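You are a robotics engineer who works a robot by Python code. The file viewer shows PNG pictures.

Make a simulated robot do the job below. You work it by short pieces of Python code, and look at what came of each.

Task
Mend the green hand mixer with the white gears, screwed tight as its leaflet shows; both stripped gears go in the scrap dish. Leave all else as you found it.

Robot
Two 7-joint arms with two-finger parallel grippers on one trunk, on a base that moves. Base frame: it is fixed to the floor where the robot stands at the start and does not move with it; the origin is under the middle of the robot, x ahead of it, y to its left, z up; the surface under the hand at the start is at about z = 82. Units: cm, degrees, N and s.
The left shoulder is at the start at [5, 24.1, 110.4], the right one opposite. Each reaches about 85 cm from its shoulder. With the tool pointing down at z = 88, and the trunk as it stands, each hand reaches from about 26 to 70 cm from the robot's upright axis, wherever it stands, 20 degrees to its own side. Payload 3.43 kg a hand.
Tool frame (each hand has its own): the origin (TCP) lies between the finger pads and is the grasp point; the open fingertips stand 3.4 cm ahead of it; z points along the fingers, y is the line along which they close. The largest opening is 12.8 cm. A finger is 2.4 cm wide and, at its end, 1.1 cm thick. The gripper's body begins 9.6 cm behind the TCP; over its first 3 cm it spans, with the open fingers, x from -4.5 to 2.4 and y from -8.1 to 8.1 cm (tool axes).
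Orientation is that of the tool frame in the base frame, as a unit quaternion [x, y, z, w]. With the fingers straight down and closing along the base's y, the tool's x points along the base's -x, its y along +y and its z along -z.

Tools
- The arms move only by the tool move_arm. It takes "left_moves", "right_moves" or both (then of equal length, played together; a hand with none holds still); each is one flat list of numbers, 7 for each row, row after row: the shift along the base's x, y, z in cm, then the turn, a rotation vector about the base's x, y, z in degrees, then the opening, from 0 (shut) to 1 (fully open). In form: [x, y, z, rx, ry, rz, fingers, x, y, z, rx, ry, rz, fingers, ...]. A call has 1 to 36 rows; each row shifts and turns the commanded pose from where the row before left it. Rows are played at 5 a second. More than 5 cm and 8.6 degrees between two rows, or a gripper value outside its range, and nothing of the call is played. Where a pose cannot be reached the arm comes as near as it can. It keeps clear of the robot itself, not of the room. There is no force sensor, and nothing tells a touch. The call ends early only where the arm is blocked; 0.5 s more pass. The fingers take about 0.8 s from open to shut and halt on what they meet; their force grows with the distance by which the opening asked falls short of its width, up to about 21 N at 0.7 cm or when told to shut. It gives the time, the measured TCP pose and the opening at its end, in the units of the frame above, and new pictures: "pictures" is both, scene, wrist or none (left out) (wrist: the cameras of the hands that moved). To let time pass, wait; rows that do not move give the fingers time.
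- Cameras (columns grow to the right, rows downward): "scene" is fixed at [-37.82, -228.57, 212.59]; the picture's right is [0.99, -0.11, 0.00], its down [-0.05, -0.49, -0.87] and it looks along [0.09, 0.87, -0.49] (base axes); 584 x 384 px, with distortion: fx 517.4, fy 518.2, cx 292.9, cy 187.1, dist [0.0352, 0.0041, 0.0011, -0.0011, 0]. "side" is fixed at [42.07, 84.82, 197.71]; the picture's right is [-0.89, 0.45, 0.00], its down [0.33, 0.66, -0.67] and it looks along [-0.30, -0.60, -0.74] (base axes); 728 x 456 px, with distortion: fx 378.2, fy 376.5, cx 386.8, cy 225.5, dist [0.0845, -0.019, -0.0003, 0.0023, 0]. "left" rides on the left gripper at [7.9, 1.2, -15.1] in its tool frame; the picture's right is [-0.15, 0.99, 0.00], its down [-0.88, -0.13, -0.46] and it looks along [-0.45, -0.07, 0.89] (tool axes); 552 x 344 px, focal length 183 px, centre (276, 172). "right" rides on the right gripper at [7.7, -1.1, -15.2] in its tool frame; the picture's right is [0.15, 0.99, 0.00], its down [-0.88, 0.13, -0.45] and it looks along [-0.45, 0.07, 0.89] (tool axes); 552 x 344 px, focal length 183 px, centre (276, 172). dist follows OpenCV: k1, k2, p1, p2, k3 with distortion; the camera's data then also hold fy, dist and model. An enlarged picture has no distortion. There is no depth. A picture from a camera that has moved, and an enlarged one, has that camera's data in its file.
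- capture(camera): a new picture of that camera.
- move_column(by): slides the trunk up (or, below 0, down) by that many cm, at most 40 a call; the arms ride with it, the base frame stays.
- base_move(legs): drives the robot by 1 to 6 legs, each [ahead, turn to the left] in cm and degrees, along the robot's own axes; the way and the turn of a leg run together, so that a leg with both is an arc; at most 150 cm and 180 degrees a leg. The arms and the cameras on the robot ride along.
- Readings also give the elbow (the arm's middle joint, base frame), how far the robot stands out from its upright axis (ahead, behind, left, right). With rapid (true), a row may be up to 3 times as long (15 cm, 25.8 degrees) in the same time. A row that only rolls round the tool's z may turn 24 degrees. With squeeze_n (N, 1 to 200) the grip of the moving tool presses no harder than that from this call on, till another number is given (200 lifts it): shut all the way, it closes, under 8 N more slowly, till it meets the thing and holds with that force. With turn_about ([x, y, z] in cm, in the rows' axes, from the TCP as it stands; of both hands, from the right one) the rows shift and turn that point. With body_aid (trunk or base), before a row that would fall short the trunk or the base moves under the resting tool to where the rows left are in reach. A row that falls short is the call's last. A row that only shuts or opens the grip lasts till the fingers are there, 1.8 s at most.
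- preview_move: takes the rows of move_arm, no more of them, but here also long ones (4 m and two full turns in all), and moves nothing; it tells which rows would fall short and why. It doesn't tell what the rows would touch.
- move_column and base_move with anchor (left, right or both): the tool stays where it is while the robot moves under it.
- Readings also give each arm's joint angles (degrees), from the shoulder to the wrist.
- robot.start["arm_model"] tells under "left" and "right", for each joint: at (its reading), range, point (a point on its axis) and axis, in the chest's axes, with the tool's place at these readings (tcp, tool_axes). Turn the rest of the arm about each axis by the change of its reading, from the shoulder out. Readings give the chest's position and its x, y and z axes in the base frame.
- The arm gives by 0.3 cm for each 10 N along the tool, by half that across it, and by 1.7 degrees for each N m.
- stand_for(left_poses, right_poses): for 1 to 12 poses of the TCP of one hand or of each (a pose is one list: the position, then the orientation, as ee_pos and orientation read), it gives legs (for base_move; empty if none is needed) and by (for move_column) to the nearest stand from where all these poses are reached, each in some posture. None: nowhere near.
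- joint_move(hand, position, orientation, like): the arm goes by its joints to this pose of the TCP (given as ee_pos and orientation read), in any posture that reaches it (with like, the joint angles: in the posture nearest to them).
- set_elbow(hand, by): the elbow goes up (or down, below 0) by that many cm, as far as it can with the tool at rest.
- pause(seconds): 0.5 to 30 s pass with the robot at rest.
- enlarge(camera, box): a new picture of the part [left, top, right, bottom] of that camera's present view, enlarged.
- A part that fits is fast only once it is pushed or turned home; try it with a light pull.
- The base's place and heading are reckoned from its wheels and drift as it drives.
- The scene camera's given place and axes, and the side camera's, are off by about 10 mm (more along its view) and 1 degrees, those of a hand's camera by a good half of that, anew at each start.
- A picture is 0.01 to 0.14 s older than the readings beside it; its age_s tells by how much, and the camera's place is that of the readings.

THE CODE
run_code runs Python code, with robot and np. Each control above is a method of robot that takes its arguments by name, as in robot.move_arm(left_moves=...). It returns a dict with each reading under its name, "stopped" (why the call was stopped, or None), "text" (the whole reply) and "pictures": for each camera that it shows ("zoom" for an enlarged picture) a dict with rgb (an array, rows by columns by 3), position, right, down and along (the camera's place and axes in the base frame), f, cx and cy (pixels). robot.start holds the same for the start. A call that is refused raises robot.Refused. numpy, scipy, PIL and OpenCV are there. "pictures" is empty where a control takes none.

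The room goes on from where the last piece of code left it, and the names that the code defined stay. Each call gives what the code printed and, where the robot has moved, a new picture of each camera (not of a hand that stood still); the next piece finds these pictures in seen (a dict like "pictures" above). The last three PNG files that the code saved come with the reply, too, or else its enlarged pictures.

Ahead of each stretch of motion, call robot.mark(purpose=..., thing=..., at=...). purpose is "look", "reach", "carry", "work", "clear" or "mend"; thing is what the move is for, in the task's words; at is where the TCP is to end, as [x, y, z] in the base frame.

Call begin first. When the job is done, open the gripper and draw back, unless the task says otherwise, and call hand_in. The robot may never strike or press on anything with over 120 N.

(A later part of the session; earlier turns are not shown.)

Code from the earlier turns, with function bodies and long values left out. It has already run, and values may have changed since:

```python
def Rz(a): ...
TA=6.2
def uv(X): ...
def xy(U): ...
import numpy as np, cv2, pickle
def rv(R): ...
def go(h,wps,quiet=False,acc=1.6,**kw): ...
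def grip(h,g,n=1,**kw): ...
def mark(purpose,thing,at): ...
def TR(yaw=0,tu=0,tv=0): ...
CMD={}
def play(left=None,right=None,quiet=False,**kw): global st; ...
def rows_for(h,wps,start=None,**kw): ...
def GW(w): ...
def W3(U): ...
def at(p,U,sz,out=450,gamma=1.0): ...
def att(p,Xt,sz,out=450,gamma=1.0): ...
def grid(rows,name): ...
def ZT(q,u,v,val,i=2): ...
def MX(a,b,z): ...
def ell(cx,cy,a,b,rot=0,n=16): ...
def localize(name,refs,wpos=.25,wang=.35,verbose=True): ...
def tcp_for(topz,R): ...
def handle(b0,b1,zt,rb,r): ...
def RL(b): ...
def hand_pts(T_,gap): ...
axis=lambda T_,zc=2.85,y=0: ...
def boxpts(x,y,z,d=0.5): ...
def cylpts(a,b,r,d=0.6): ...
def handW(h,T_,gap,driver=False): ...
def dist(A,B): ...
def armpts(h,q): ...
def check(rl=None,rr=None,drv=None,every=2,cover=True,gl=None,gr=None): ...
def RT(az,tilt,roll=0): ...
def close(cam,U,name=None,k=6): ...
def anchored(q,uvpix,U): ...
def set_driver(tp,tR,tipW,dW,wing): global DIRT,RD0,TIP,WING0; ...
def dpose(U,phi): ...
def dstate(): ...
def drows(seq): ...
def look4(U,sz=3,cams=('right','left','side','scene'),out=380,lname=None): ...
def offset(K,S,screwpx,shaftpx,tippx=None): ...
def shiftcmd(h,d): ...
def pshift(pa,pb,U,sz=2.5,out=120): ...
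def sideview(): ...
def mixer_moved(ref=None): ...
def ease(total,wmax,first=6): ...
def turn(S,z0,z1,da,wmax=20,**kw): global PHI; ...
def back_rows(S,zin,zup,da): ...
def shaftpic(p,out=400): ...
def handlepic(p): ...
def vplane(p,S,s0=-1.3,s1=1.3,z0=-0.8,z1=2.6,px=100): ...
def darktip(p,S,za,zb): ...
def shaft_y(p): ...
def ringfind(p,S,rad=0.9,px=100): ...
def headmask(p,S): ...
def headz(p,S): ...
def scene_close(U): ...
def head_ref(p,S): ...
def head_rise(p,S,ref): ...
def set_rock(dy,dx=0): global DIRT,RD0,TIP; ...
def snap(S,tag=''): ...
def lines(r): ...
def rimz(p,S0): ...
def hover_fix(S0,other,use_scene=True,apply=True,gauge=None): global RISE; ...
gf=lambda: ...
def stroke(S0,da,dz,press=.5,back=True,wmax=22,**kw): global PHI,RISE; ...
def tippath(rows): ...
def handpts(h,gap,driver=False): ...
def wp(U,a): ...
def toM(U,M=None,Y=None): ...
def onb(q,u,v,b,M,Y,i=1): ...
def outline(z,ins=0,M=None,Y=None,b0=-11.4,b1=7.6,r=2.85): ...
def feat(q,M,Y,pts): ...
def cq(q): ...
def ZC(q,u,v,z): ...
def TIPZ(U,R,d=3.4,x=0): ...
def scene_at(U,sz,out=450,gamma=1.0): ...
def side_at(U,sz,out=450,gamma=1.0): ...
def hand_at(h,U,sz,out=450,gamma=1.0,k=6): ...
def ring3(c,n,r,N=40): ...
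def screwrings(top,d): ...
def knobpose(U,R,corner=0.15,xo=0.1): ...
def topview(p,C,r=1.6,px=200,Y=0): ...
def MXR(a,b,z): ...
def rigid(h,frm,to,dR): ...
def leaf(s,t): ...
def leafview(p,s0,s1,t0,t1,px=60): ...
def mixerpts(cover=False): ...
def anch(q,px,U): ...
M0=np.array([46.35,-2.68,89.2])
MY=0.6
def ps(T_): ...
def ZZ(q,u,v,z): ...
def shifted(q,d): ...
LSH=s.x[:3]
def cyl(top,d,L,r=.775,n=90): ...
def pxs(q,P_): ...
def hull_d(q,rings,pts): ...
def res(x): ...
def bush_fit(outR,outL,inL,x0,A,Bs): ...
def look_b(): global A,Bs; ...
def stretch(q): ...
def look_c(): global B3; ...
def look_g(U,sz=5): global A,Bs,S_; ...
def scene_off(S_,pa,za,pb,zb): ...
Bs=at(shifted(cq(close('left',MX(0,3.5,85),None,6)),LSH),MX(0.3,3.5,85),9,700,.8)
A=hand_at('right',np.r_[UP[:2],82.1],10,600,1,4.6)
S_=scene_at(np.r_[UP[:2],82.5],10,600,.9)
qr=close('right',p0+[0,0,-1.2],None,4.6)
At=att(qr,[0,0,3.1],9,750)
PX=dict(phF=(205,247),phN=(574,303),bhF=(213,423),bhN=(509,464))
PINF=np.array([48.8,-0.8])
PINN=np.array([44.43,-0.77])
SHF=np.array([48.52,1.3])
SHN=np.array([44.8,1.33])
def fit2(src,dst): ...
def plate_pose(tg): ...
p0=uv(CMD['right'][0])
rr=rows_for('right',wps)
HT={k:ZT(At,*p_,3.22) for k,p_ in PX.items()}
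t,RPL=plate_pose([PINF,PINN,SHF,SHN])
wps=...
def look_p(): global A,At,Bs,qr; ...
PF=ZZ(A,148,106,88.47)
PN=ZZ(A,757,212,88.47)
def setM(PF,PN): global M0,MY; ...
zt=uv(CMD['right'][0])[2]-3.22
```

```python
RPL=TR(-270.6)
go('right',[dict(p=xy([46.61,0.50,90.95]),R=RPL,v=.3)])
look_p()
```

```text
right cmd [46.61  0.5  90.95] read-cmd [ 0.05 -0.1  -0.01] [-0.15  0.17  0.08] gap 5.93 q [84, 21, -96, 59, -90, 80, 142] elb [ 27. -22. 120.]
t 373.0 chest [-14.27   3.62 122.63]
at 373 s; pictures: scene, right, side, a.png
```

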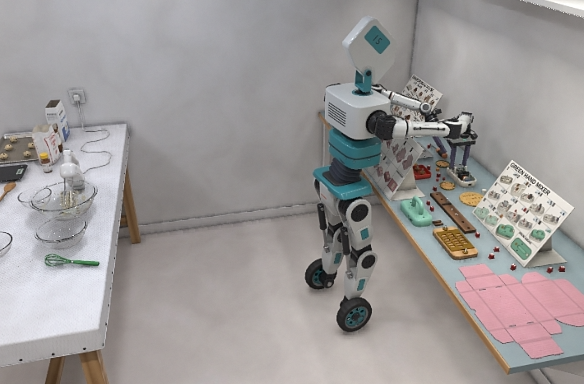

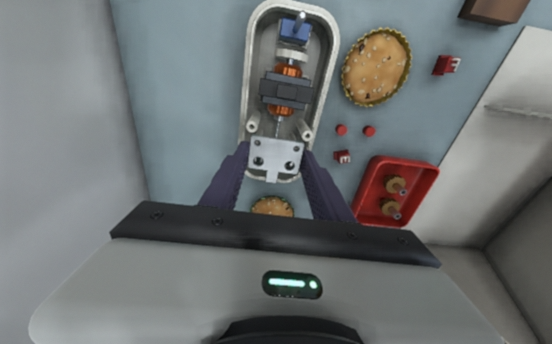

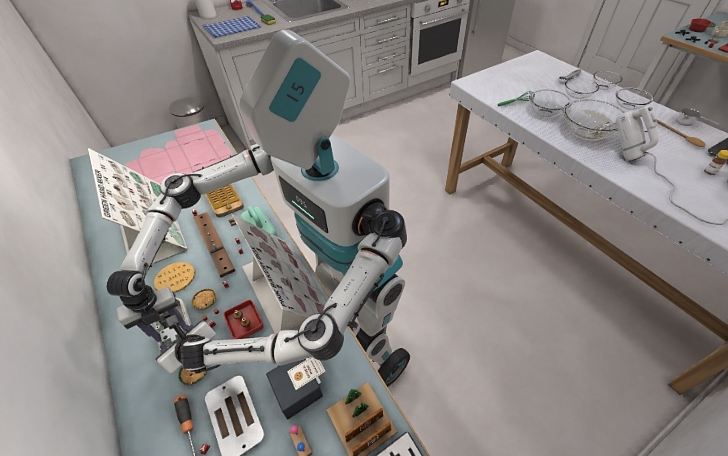

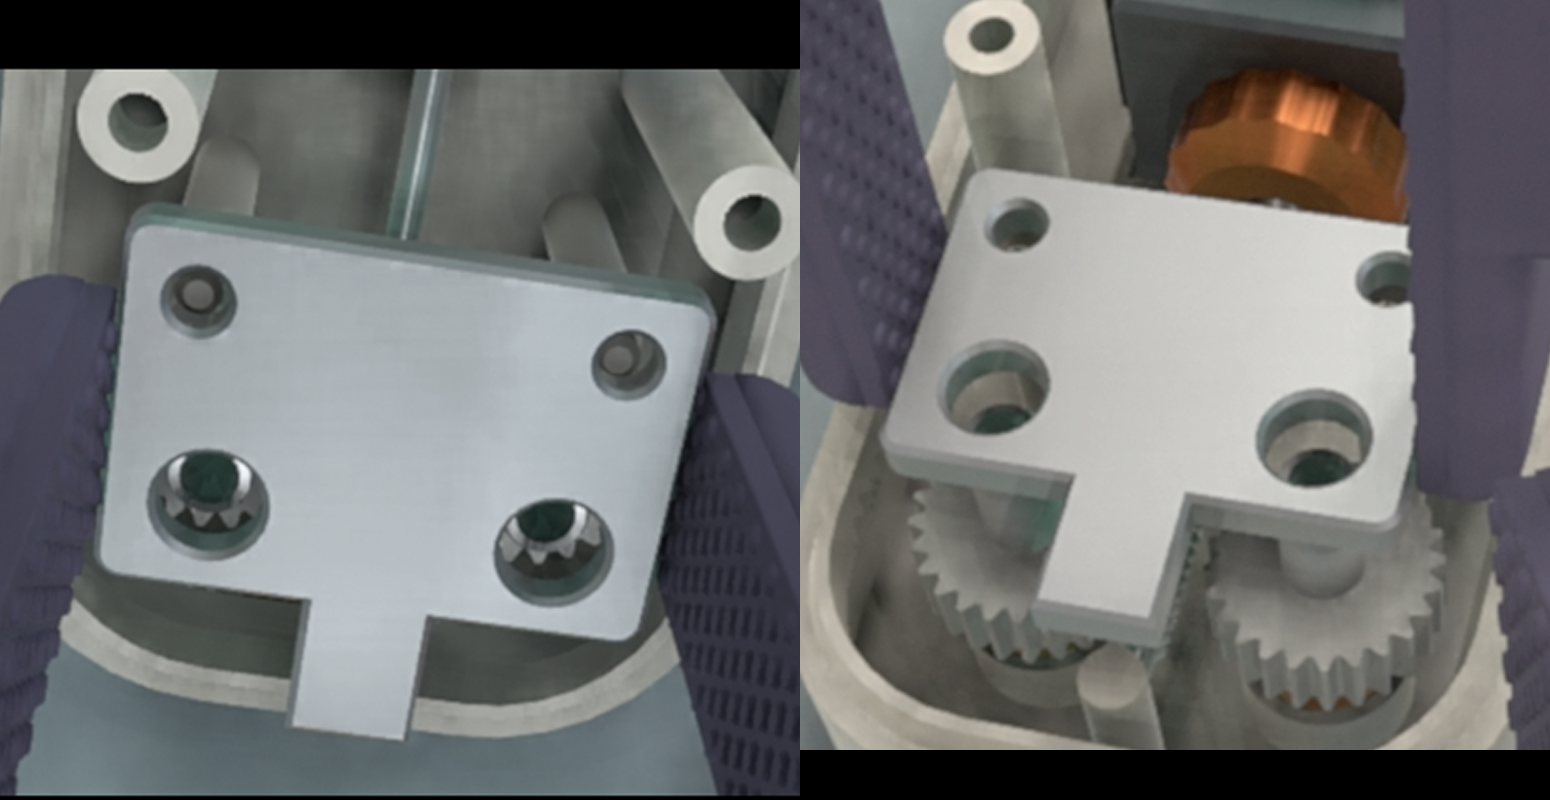

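```python
zt=uv(CMD['right'][0])[2]-3.22
hl={k:ZZ(A,*p_,zt) for k,p_ in dict(phF=(198,300),phN=(629,364),bhF=(209,504),bhN=(554,552)).items()}
pn={'phF':ZZ(A,200,293,87.1),'phN':ZZ(A,618,361,87.1),'bhF':ZZ(A,209,478,86.7),'bhN':ZZ(A,546,513,86.7)}
for k in hl: print(k,(pn[k]-hl[k])[:2].round(2))
hlL={'bhF':ZZ(Bs,194,388,zt),'bhN':ZZ(Bs,515,439,zt)}; pL={'bhF':ZZ(Bs,202,430,86.7),'bhN':ZZ(Bs,522,475,86.7)}
for k in hlL: print('L',k,(pL[k]-hlL[k])[:2].round(2))
```

```text
phF [0.01 0.14]
phN [0.01 0.2 ]
bhF [0.06 0.16]
bhN [0.   0.02]
L bhF [ 0.12 -0.12]
L bhN [ 0.02 -0.21]
at 373 s; pictures: none, as the robot has not moved
```

```python
play(right=[np.r_[Rz(TA)@np.array(x),0,0,0,0] for x in ([.02,.08,0],[0,.02,-.1],[0,0,-.2],[0,0,-.25])])
look_p()
```

```text
right cmd [46.63  0.6  90.4 ] read-cmd [ 0.07 -0.06 -0.14] [-0.23  0.26 -0.01] gap 5.93 q [84, 20, -96, 58, -90, 80, 142] elb [ 27. -21. 119.]
t 374.3 chest [-14.28   3.61 122.63]
at 374 s; pictures: scene, right, side, a.png
```

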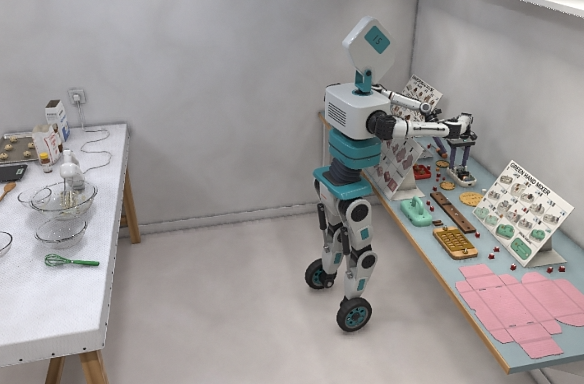

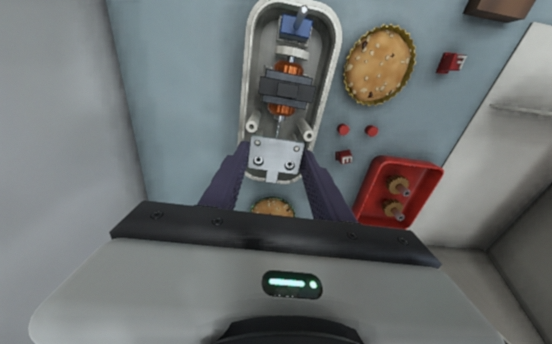

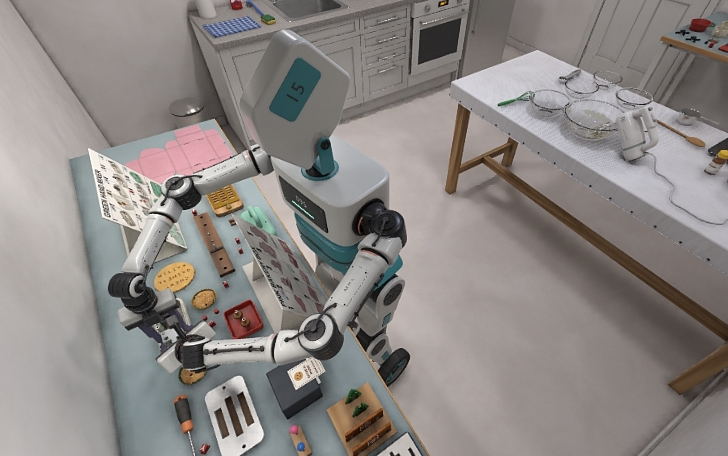

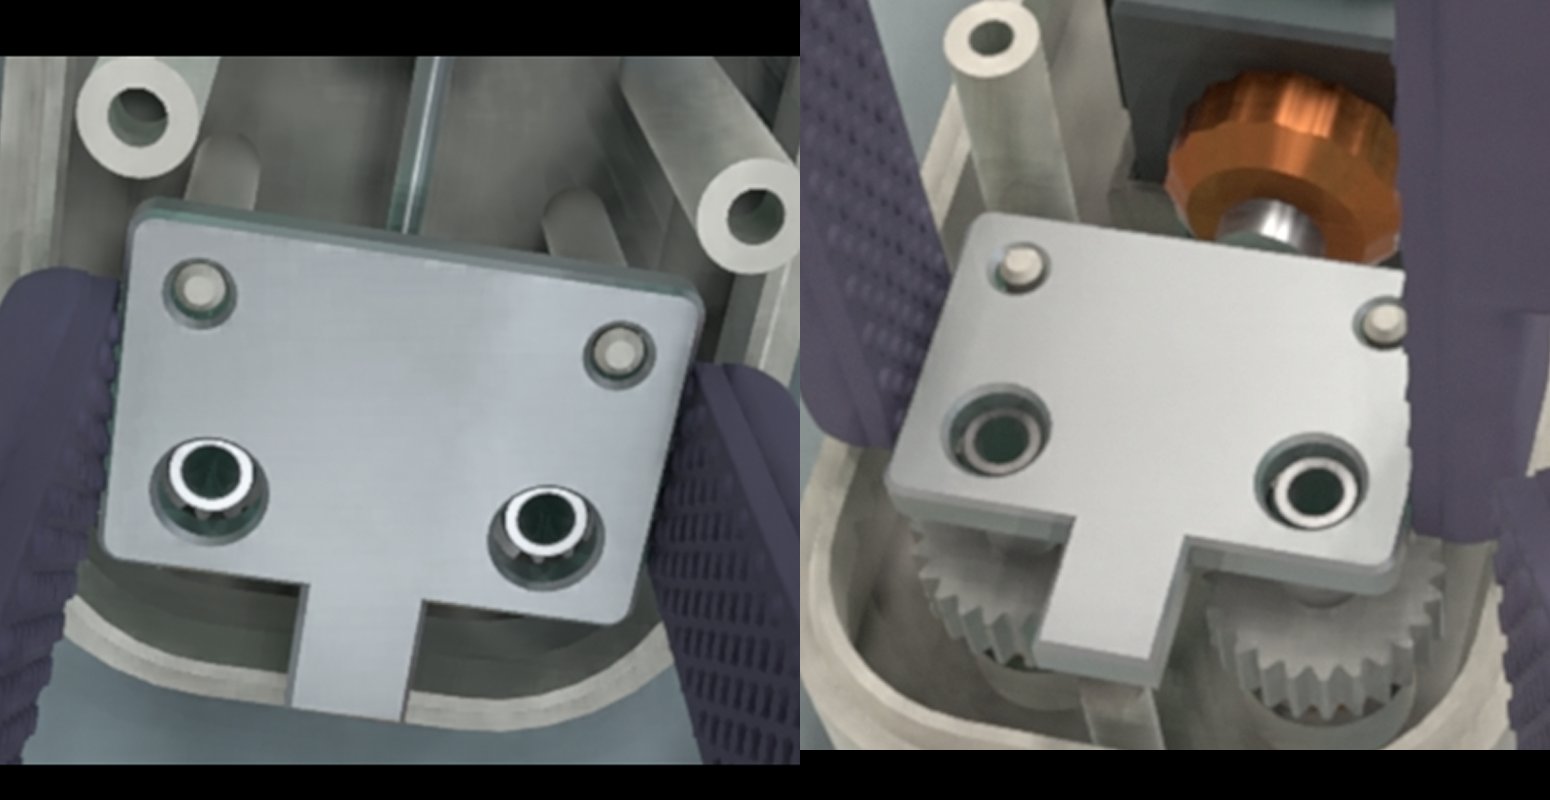

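```python
play(right=[np.r_[Rz(TA)@np.array(x),0,0,0,0] for x in ([0,-.02,-.3],[0,0,-.3],[0,0,-.2],[0,0,-.15])])
look_p()
```

```text
right cmd [46.63  0.58 89.45] read-cmd [-0.04  0.04  0.11] [-0.08  0.09 -0.01] gap 5.93 q [83, 20, -97, 58, -91, 79, 141] elb [ 27. -21. 119.]
t 375.2 chest [-14.3    3.63 122.64]
at 375 s; pictures: scene, right, side, a.png
```

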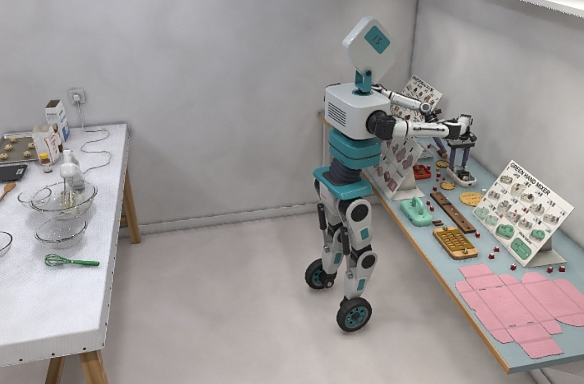

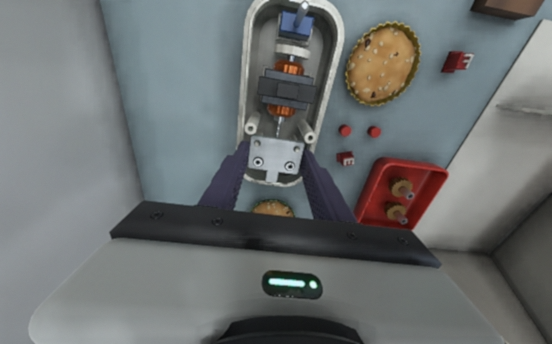

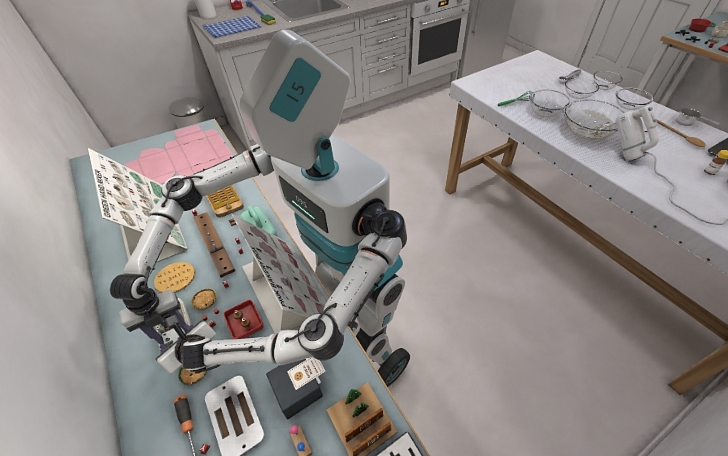

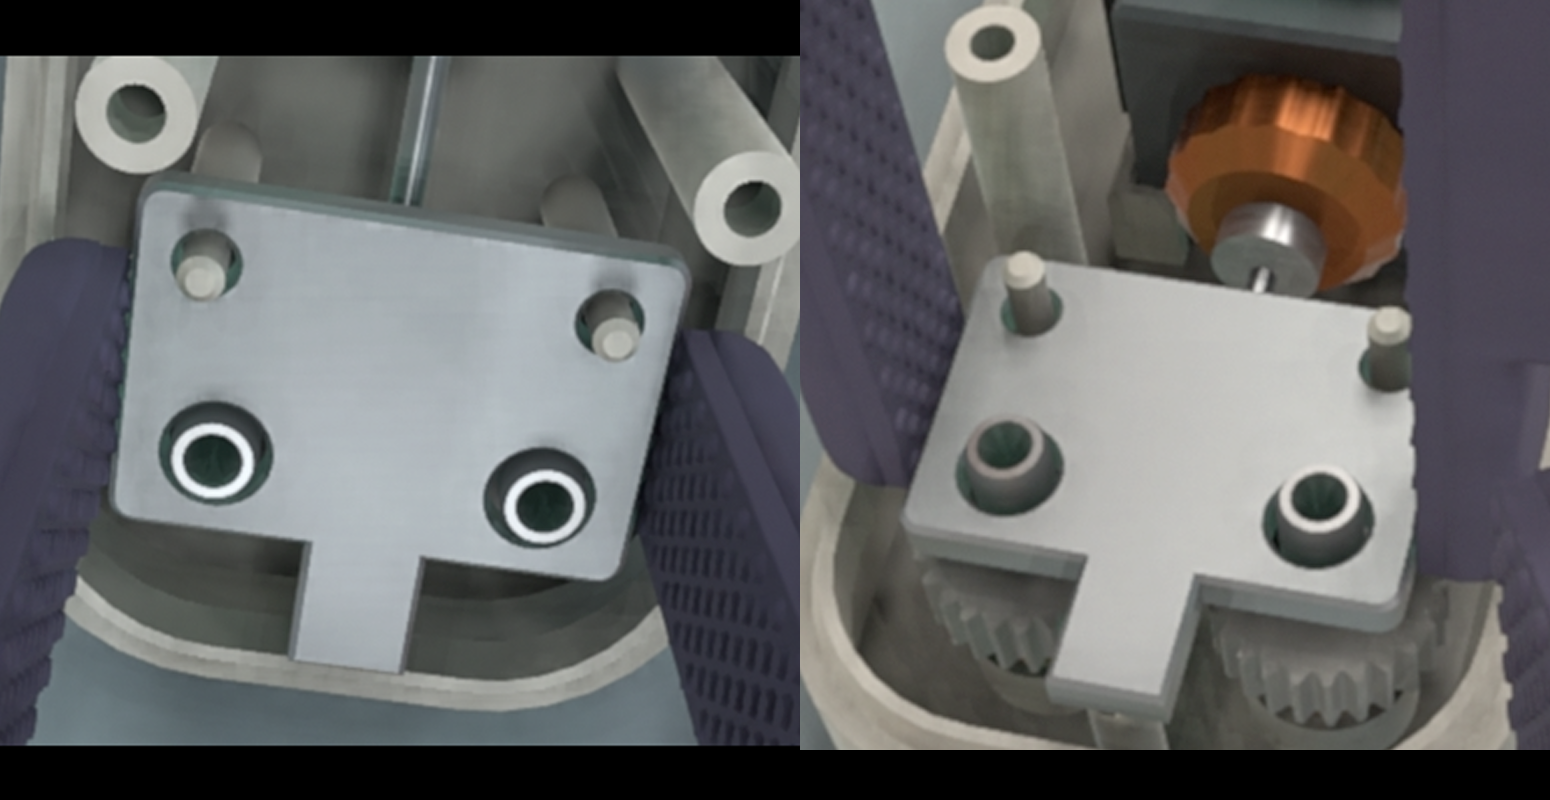

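```python
zoff=.11
PINF=ZZ(A,201,277,87.1-zoff); PINN=ZZ(A,616,341,87.1-zoff); SHF=ZZ(A,212,462,86.7-zoff); SHN=ZZ(A,544,509,86.7-zoff); print(PINF,PINN,SHF,SHN, ZZ(A,136,112,88.47-zoff),ZZ(A,752,208,88.47-zoff))
mark('clear','grey plate',xy([46.63,.58,93]))
play(right=[np.r_[0,0,.2,0,0,0,0],np.r_[0,0,0,0,0,0,GW(6.8)]],quiet=True)
RCAP=TR(-256)
CF=np.array([33.9,-2.9,83.15])
tcp=lambda U,R,z,xo=.25: np.r_[(xy(U)-R@np.array([xo,0,0]))[:2],z]
wps=[dict(p=xy([46.63,.58,93.2]),v=1.8,b=1.0),dict(p=xy([40,-1.2,93.8]),R=TR(-264),b=2.5),dict(p=tcp(CF+[.6,0,0],RCAP,92),R=RCAP,g=GW(2.2),b=2),dict(p=tcp(CF,RCAP,88.0),v=1.8)]
rr=rows_for('right',wps); check(None,rr,every=2,cover=False)
mark('reach','first red cap',tcp(CF,RCAP,85.7))
play(right=rr)
qr=close('right',CF+[2,0,0],None,6); A=at(cq(qr),CF+[2,0,0],8,750)
Bs=at(shifted(cq(close('left',MX(0,3.5,86),None,6)),LSH),MX(0,3.5,86),9,700,.8)
grid([[A,Bs]],'/workdir/a.png')
```

```text
[48.82 -0.77 86.99] [44.45 -0.67 86.99] [48.52  1.48 86.59] [44.78  1.55 86.59] [49.49 -2.74 88.36] [43.7  -2.64 88.36]
0 L [44.  9. 96.] R [47.  1. 91.] L-R 3.0 leaflets 9.1 7.6 mixer 7.3 1.5 q7 124 142
2 L [44.  9. 96.] R [45.  0. 93.] L-R 3.4 leaflets 9.1 8.9 mixer 7.3 1.9 q7 124 144
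4 L [44.  9. 96.] R [38. -2. 93.] L-R 4.9 leaflets 9.1 10.9 mixer 7.3 2.7 q7 124 149
6 L [44.  9. 96.] R [34. -3. 91.] L-R 6.5 leaflets 9.1 11.0 mixer 7.3 5.6 q7 124 151
8 L [44.  9. 96.] R [34. -3. 88.] L-R 4.9 leaflets 9.1 9.7 mixer 7.3 5.6 q7 124 151
right cmd [33.84 -2.66 88.  ] read-cmd [ 0.08 -0.25 -0.09] [0.06 0.25 0.16] gap 2.25 q [82, 38, -100, 98, -98, 76, 151] elb [ 25. -30. 119.]
t 378.3 chest [-14.17   3.7  123.07]
at 378 s; pictures: scene, right, side, a.png
```

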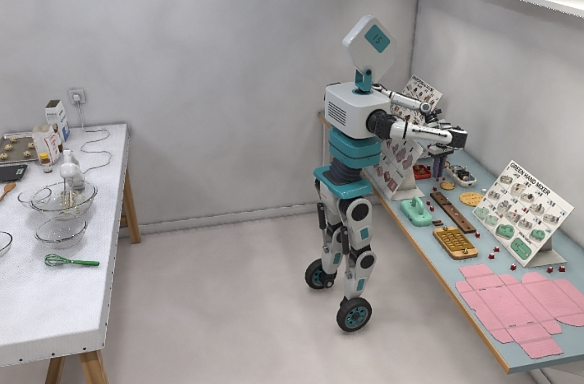

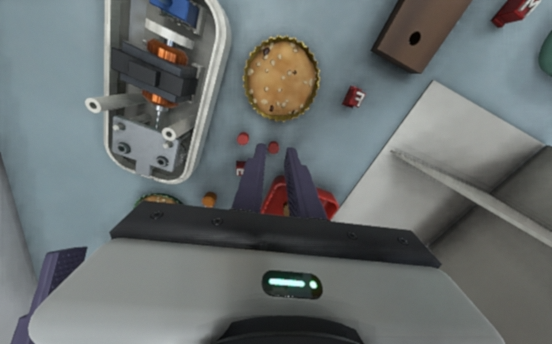

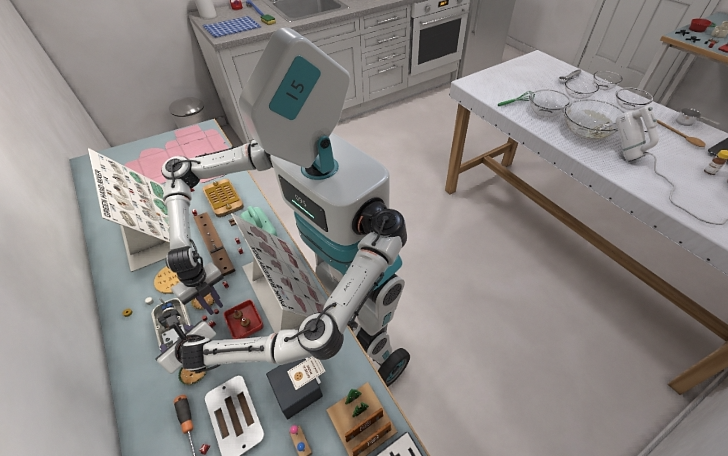

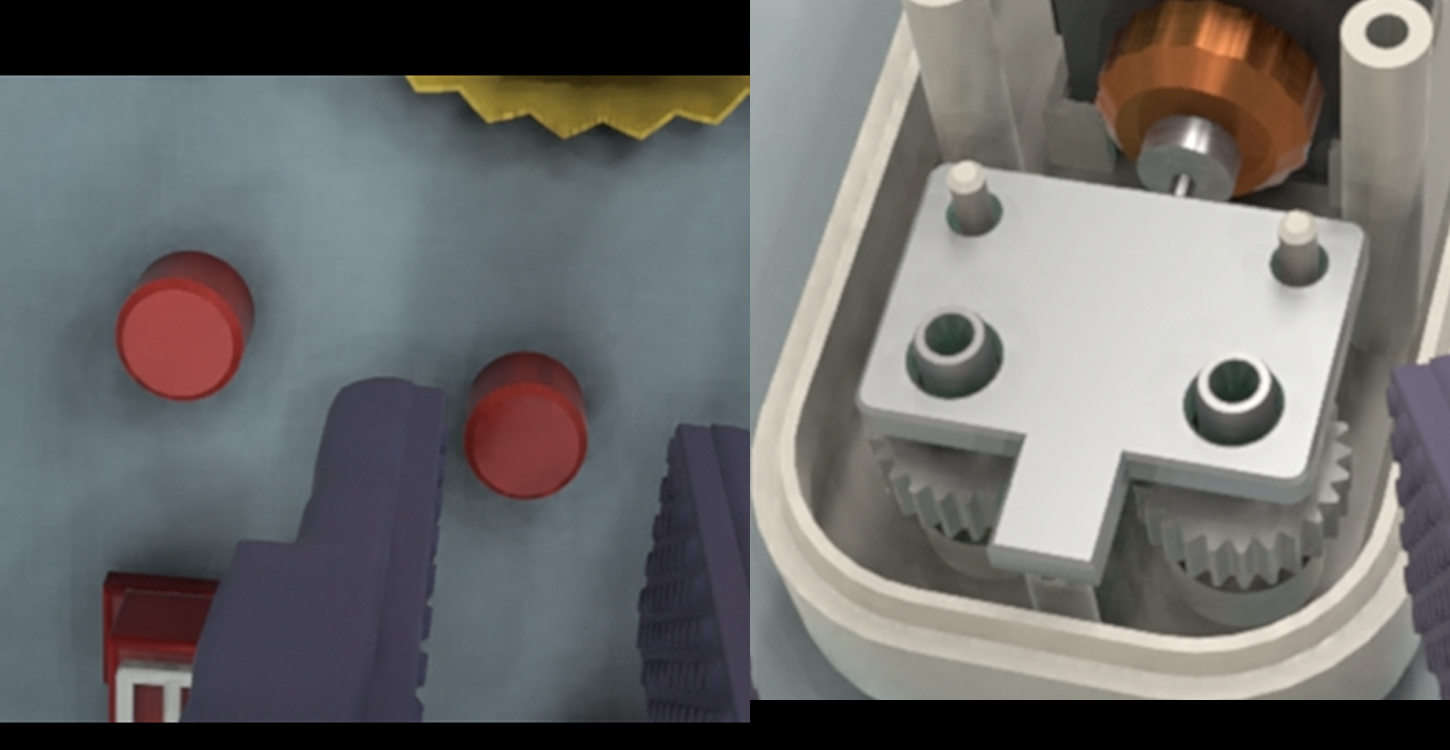

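```python
c1=ZZ(A,526,440,83.27); c2=ZZ(A,180,340,83.27); print(c1,c2,'dia',np.linalg.norm(ZZ(A,464,432,83.27)-ZZ(A,588,448,83.27)))
go('right',[dict(p=tcp(c1,RCAP,85.78),v=1.0)])
grip('right',0,squeeze_n=200)
qr=close('right',c1,None,6); At=att(qr,[0.2,0,2.8],4,600); grid([[At,scene_at(c1,6,500,.9)]],'/workdir/a.png')
```

```text
[34.15 -2.88 83.27] [37.93 -2.51 83.27] dia 1.3490095740874493
right cmd [34.09 -2.64 85.78] read-cmd [ 0.13 -0.04 -0.01] [0.06 0.25 0.16] gap 2.25 q [80, 37, -101, 96, -100, 74, 150] elb [ 25. -30. 118.]
t 379.4 chest [-14.17   3.71 123.07] 
right cmd [34.09 -2.64 85.78] read-cmd [ 0.12 -0.05 -0.01] [0.08 0.09 0.  ] gap 1.28 q [80, 37, -101, 96, -100, 74, 150] elb [ 24. -30. 118.]
t 379.9 chest [-14.17   3.7  123.07]
at 380 s; pictures: scene, right, side, a.png
```

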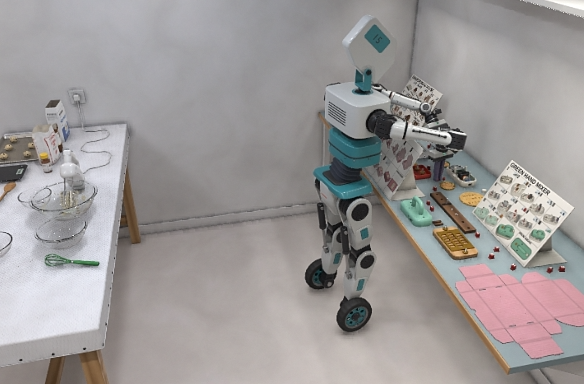

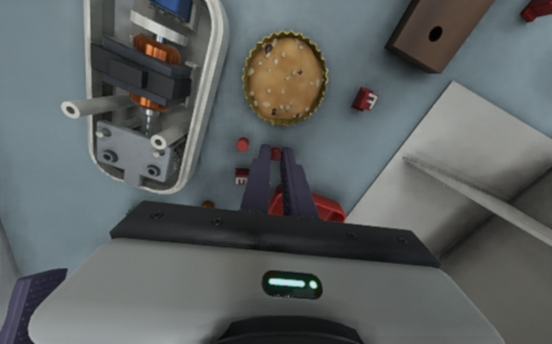

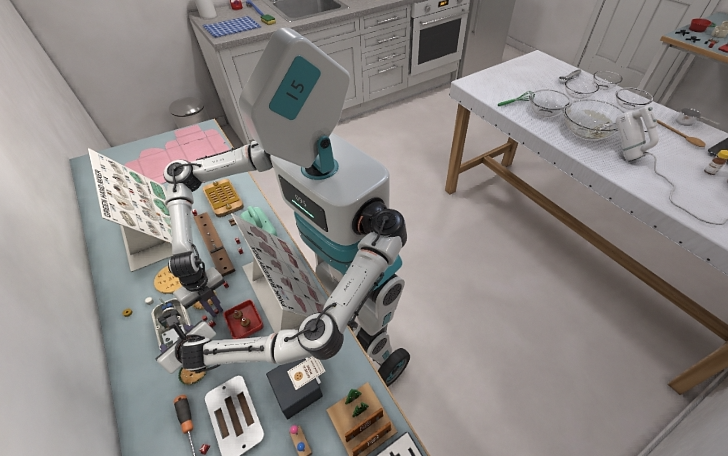

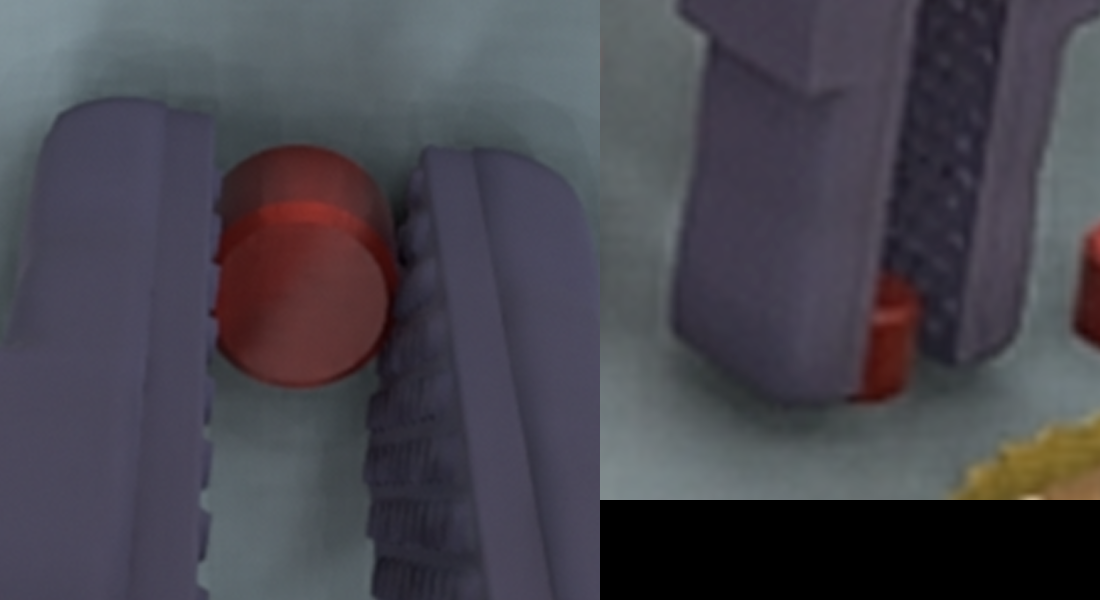

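```python
for z in (2.4,2.58,2.75): print(z,ZT(At,300,302,z).round(2),'front edge of top',ZT(At,297,203,z+.1).round(2),'of foot',ZT(At,295,146,z+1.3).round(2))
CT=ZT(At,300,302,2.58)
RH_=TR(-270.6)
def over(U,R,z,CT): return np.r_[(xy(U)-R@np.r_[CT[:2],0])[:2],z]
p0=uv(CMD['right'][0])
wps=[dict(p=xy(p0+[0,0,4.5]),v=2.8,b=1.5),dict(p=xy([40,-.6,93.8]),R=TR(-264),b=2.5),dict(p=over(PINF-[1,0,0],RH_,93.6,CT),R=RH_,b=1.2),dict(p=over(PINF,RH_,93,CT),b=.5,v=2),dict(p=over(PINF,RH_,91.7,CT),v=.9)]
rr=rows_for('right',wps); check(None,rr,every=2,cover=False,gr=1.3)
mark('carry','first red cap onto the far pin',over(PINF,RH_,90.2,CT))
play(right=rr)
def look_k(U,sz=4):
    global A,Bs,S_
    A=at(cq(close('right',U,None,6)),U,sz+1,600,.8); Bs=at(shifted(cq(close('left',U,None,6)),LSH),U,sz,600,.8); S_=scene_at(U,sz,500,.8)
    grid([[A,Bs,S_]],'/workdir/a.png')
look_k(PINF+[0,0,.5])
```

```text
2.4 [ 0.35 -0.03  2.4 ] front edge of top [ 0.99 -0.14  2.5 ] of foot [ 0.95 -0.14  3.7 ]
2.58 [ 0.28 -0.01  2.58] front edge of top [ 0.92 -0.13  2.68] of foot [ 0.88 -0.13  3.88]
2.75 [ 0.21 -0.    2.75] front edge of top [ 0.86 -0.12  2.85] of foot [ 0.82 -0.12  4.05]
0 L [44.  9. 96.] R [34. -3. 87.] L-R 4.2 leaflets 9.1 9.4 mixer 7.3 5.5 q7 123 151
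2 L [44.  9. 96.] R [36. -2. 91.] L-R 6.2 leaflets 9.1 11.1 mixer 7.3 5.0 q7 123 151
4 L [44.  9. 96.] R [43. -1. 94.] L-R 4.2 leaflets 9.1 10.1 mixer 7.3 1.8 q7 123 147
6 L [44.  9. 96.] R [48. -0. 93.] L-R 5.8 leaflets 9.1 8.6 mixer 7.3 1.4 q7 123 138
8 L [44.  9. 96.] R [49. -0. 92.] L-R 6.1 leaflets 9.1 7.9 mixer 7.3 0.5 q7 123 136
right cmd [48.81 -0.49 91.7 ] read-cmd [-0.   -0.22  0.12] [0.42 0.22 0.15] gap 1.28 q [84, 19, -94, 52, -91, 82, 136] elb [ 27. -20. 120.]
t 382.2 chest [-14.17   3.7  123.07]
at 382 s; pictures: scene, right, side, a.png
```

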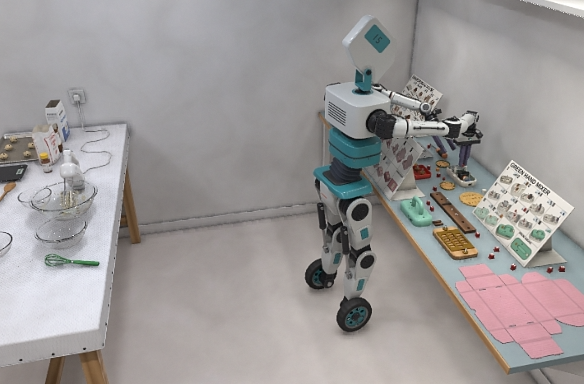

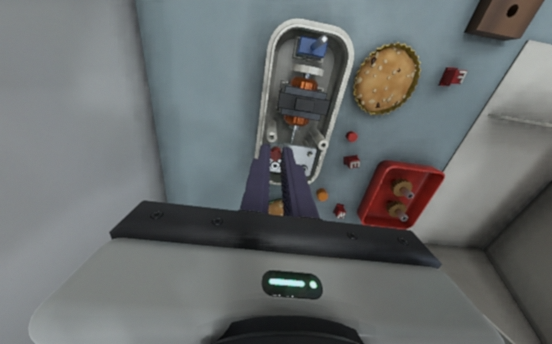

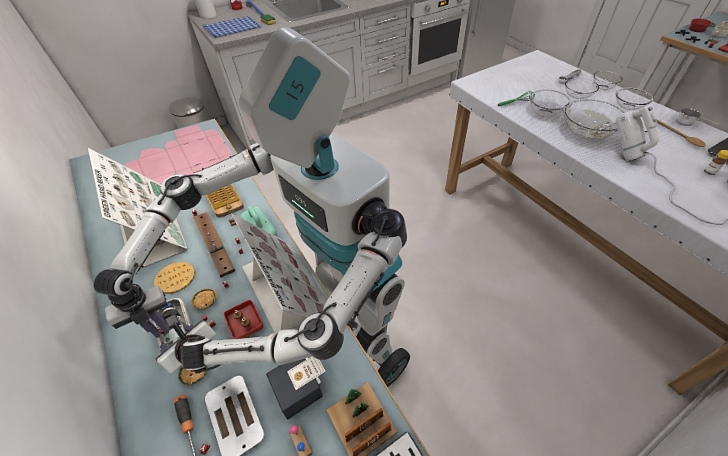

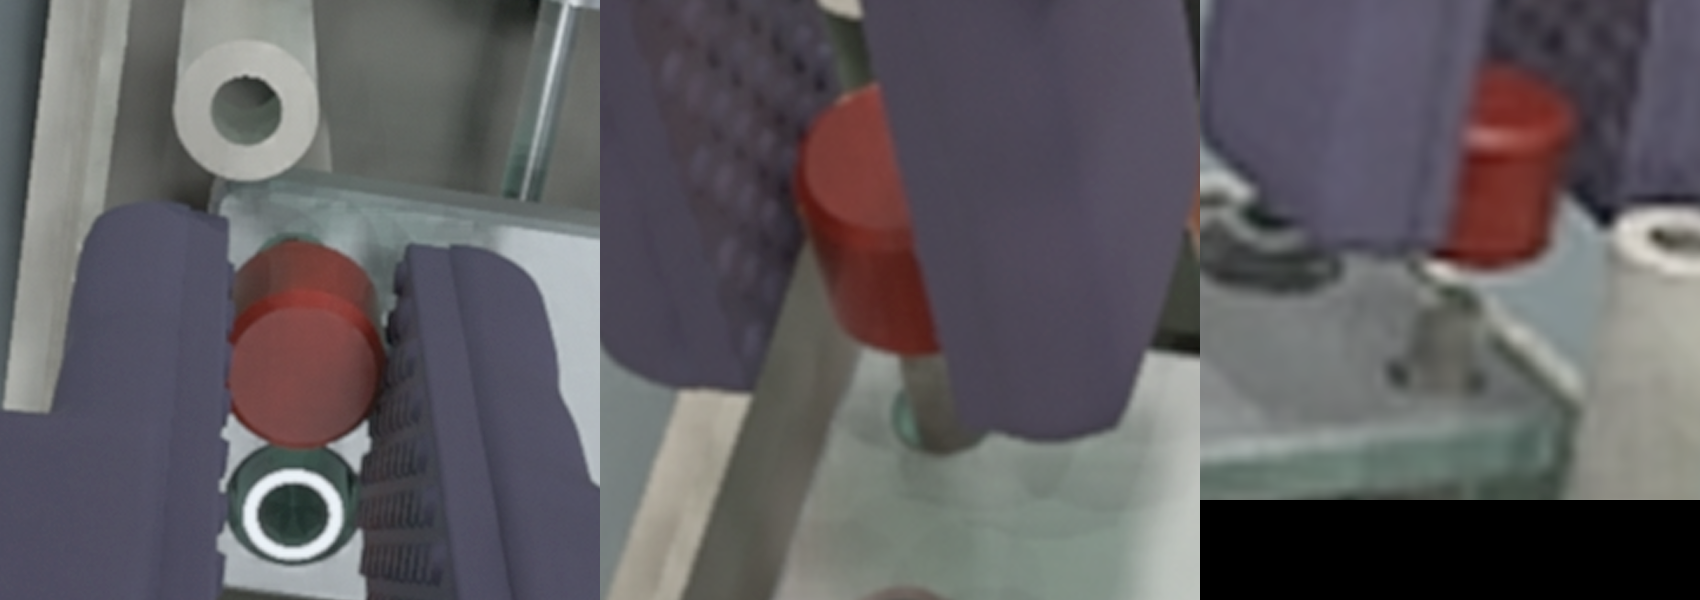

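```python
zo=.12
post=ZZ(A,247,110,88.47-zo); pin=post[:2]+[-.67,1.97]; shf=ZZ(A,294,513,86.7-zo); cap=ZZ(A,303,377,91.7-2.58)
print(post,'pin',pin,'by shaft',shf[:2]+[.3,-2.25],'cap',cap,'d',pin-cap[:2])
print('scene',scene_off(S_,(283,235),87.95,(245,308),87.1))
print('left cap',ZZ(Bs,288,160,91.82-2.58),'pin foot',ZZ(Bs,345,420,86.35))
```

```text
[49.5  -2.57 88.35] pin [48.83 -0.6 ] by shaft [48.82 -0.63] cap [48.81 -0.75 89.12] d [0.02 0.15]
scene (array([ 0.84, -0.54]), np.float64(0.18704050819796153), np.float64(-0.3416466168927458))
left cap [48.54 -0.53 89.24] pin foot [48.66 -0.66 86.35]
at 382 s; pictures: none, as the robot has not moved
```

```python
p0=uv(CMD['right'][0])
go('right',[dict(p=xy(p0+[.02,.19,-.65]),v=.35)])
look_k(PINF+[0,0,.5],3.2)
```

```text
right cmd [48.83 -0.3  91.05] read-cmd [ 0.07 -0.12  0.04] [0.41 0.06 0.15] gap 1.28 q [83, 18, -94, 51, -91, 81, 136] elb [ 27. -20. 119.]
t 382.9 chest [-14.17   3.7  123.07]
at 383 s; pictures: scene, right, side, a.png
```

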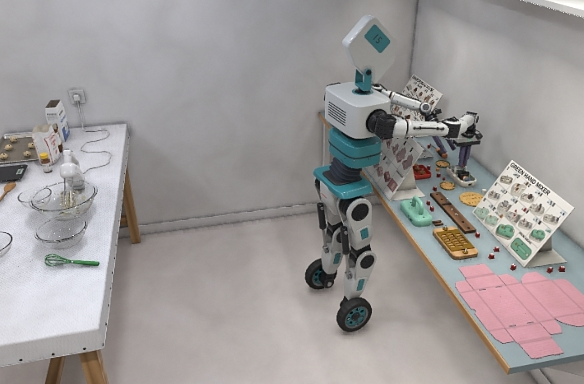

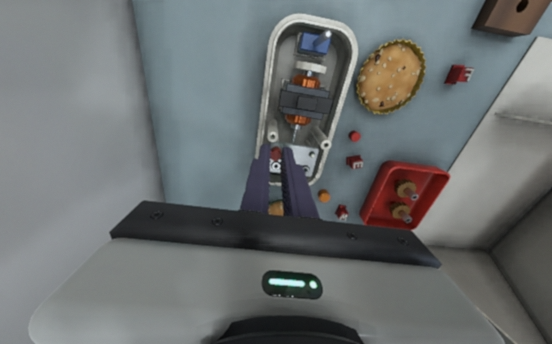

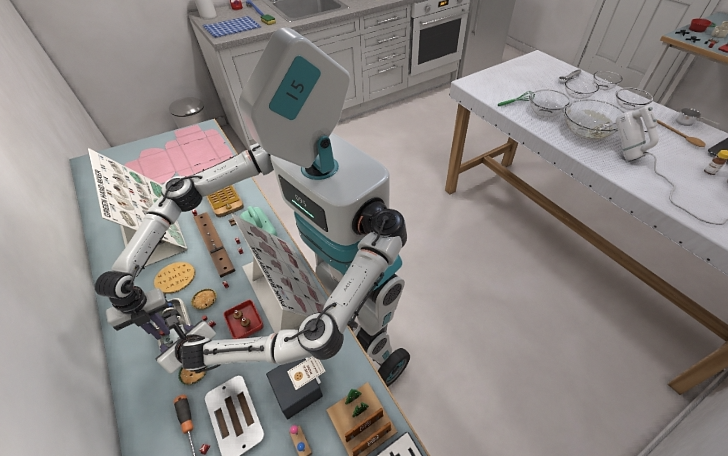

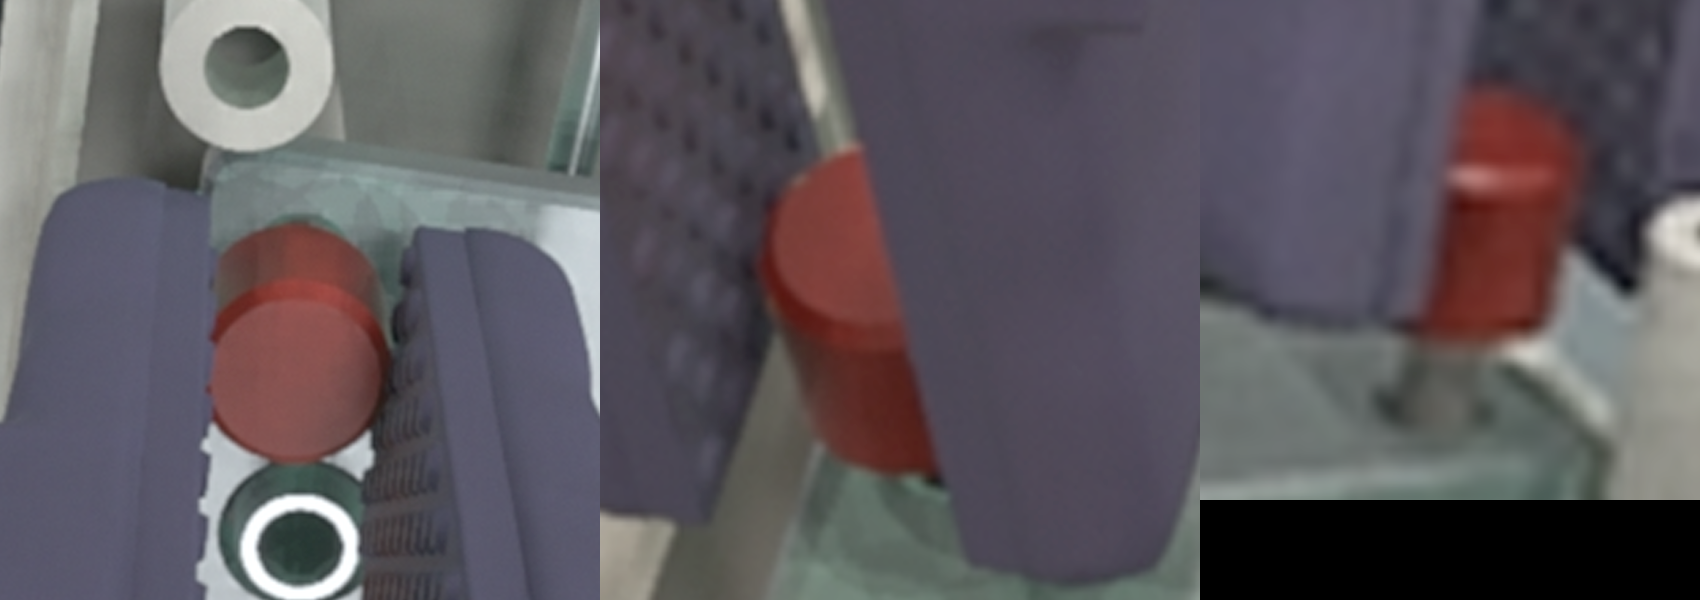

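```python
zo=.04
post=ZZ(A,247,67,88.47-zo); pin=post[:2]+[-.67,1.97]; shf=ZZ(A,300,547,86.7-zo); cap=ZZ(A,296,378,91.05-2.58)
print(post,'pin',pin,'by shaft',shf[:2]+[.3,-2.25],'cap',cap,'d',pin-cap[:2])
print('scene',scene_off(S_,(354-104,290),87.35,(237,385),86.6))
hole=ZZ(A,300,262,86.35); print('plate hole (front edge + r)',ZZ(A,300,214,86.35-zo)[:2]+[0,.37])
```

```text
[49.45 -2.65 88.43] pin [48.78 -0.68] by shaft [48.78 -0.72] cap [48.83 -0.58 88.47] d [-0.05 -0.1 ]
scene (array([ 0.84, -0.54]), np.float64(-0.024076343133011456), np.float64(-0.1496708500394443))
plate hole (front edge + r) [48.84 -0.61]
at 383 s; pictures: none, as the robot has not moved
```

```python
mark('work','push the first red cap home',xy([48.8,-.4,89.9]))
play(right=[np.r_[Rz(TA)@np.array(x),0,0,0,0] for x in ([-.05,-.09,-.05],[0,-.01,-.2],[0,0,-.25])])
look_k(PINF+[0,0,.2],3.2)
```

```text
right cmd [48.78 -0.4  90.55] read-cmd [ 0.07 -0.07 -0.13] [0.42 0.22 0.15] gap 1.28 q [83, 18, -94, 51, -91, 80, 136] elb [ 27. -20. 119.]
t 383.8 chest [-14.17   3.7  123.07]
at 384 s; pictures: scene, right, side, a.png
```

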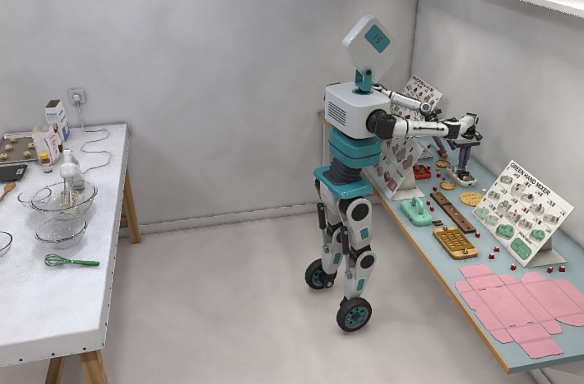

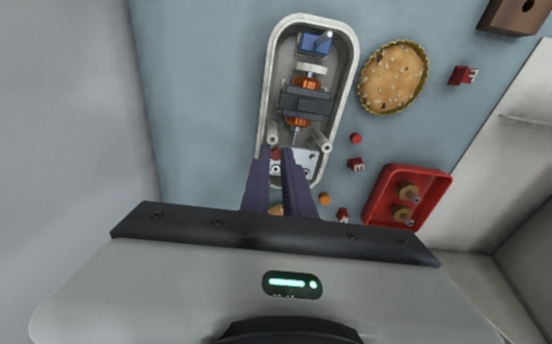

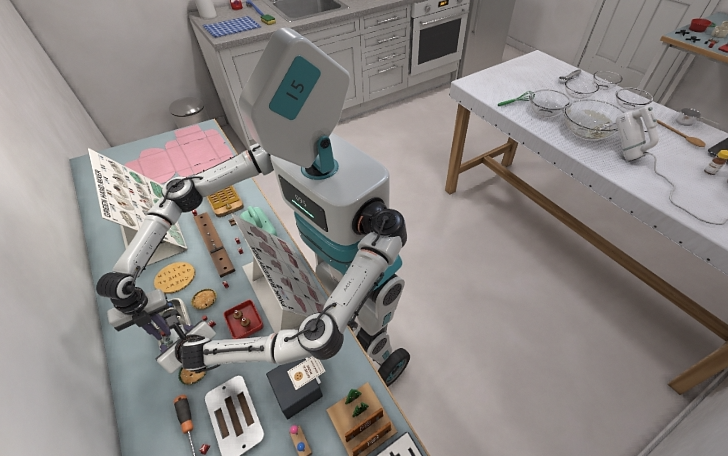

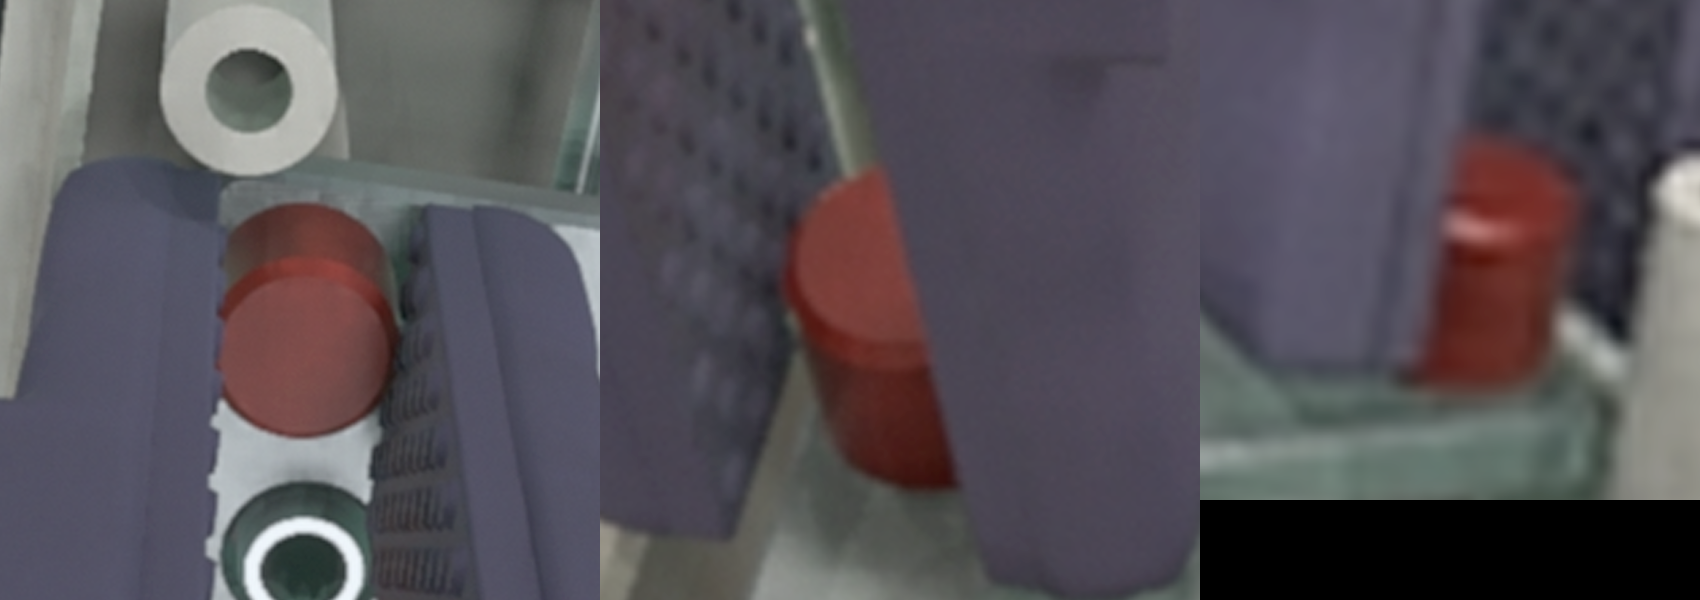

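```python
play(right=[np.r_[0,0,z,0,0,0,0] for z in (-.2,-.15)])
play(right=[np.r_[0,0,z,0,0,0,0] for z in (-.2,-.2)])
look_k(PINF+[0,0,.2],3.2); Bs0=Bs; LW0=at(cq(close('left',MX(0,3.5,86),None,6)),MX(0,3.5,86),9,700,.8)
q=close('right',PINF,None,6); At=att(q,[0.2,0,2.8],4,600); grid([[At,LW0]],'/workdir/b.png')
```

```text
right cmd [48.78 -0.4  90.2 ] read-cmd [ 0.16 -0.19  0.2 ] [0.33 0.14 0.08] gap 1.28 q [82, 18, -94, 51, -91, 80, 135] elb [ 26. -20. 119.]
t 384.4 chest [-14.21   3.7  123.08] 
right cmd [48.78 -0.4  89.8 ] read-cmd [ 0.13 -0.19  0.61] [ 0.15 -0.17 -0.01] gap 1.28 q [82, 18, -94, 51, -91, 80, 136] elb [ 27. -20. 119.]
t 385.2 chest [-14.23   3.7  123.  ]
at 385 s; pictures: scene, side, a.png, b.png
```

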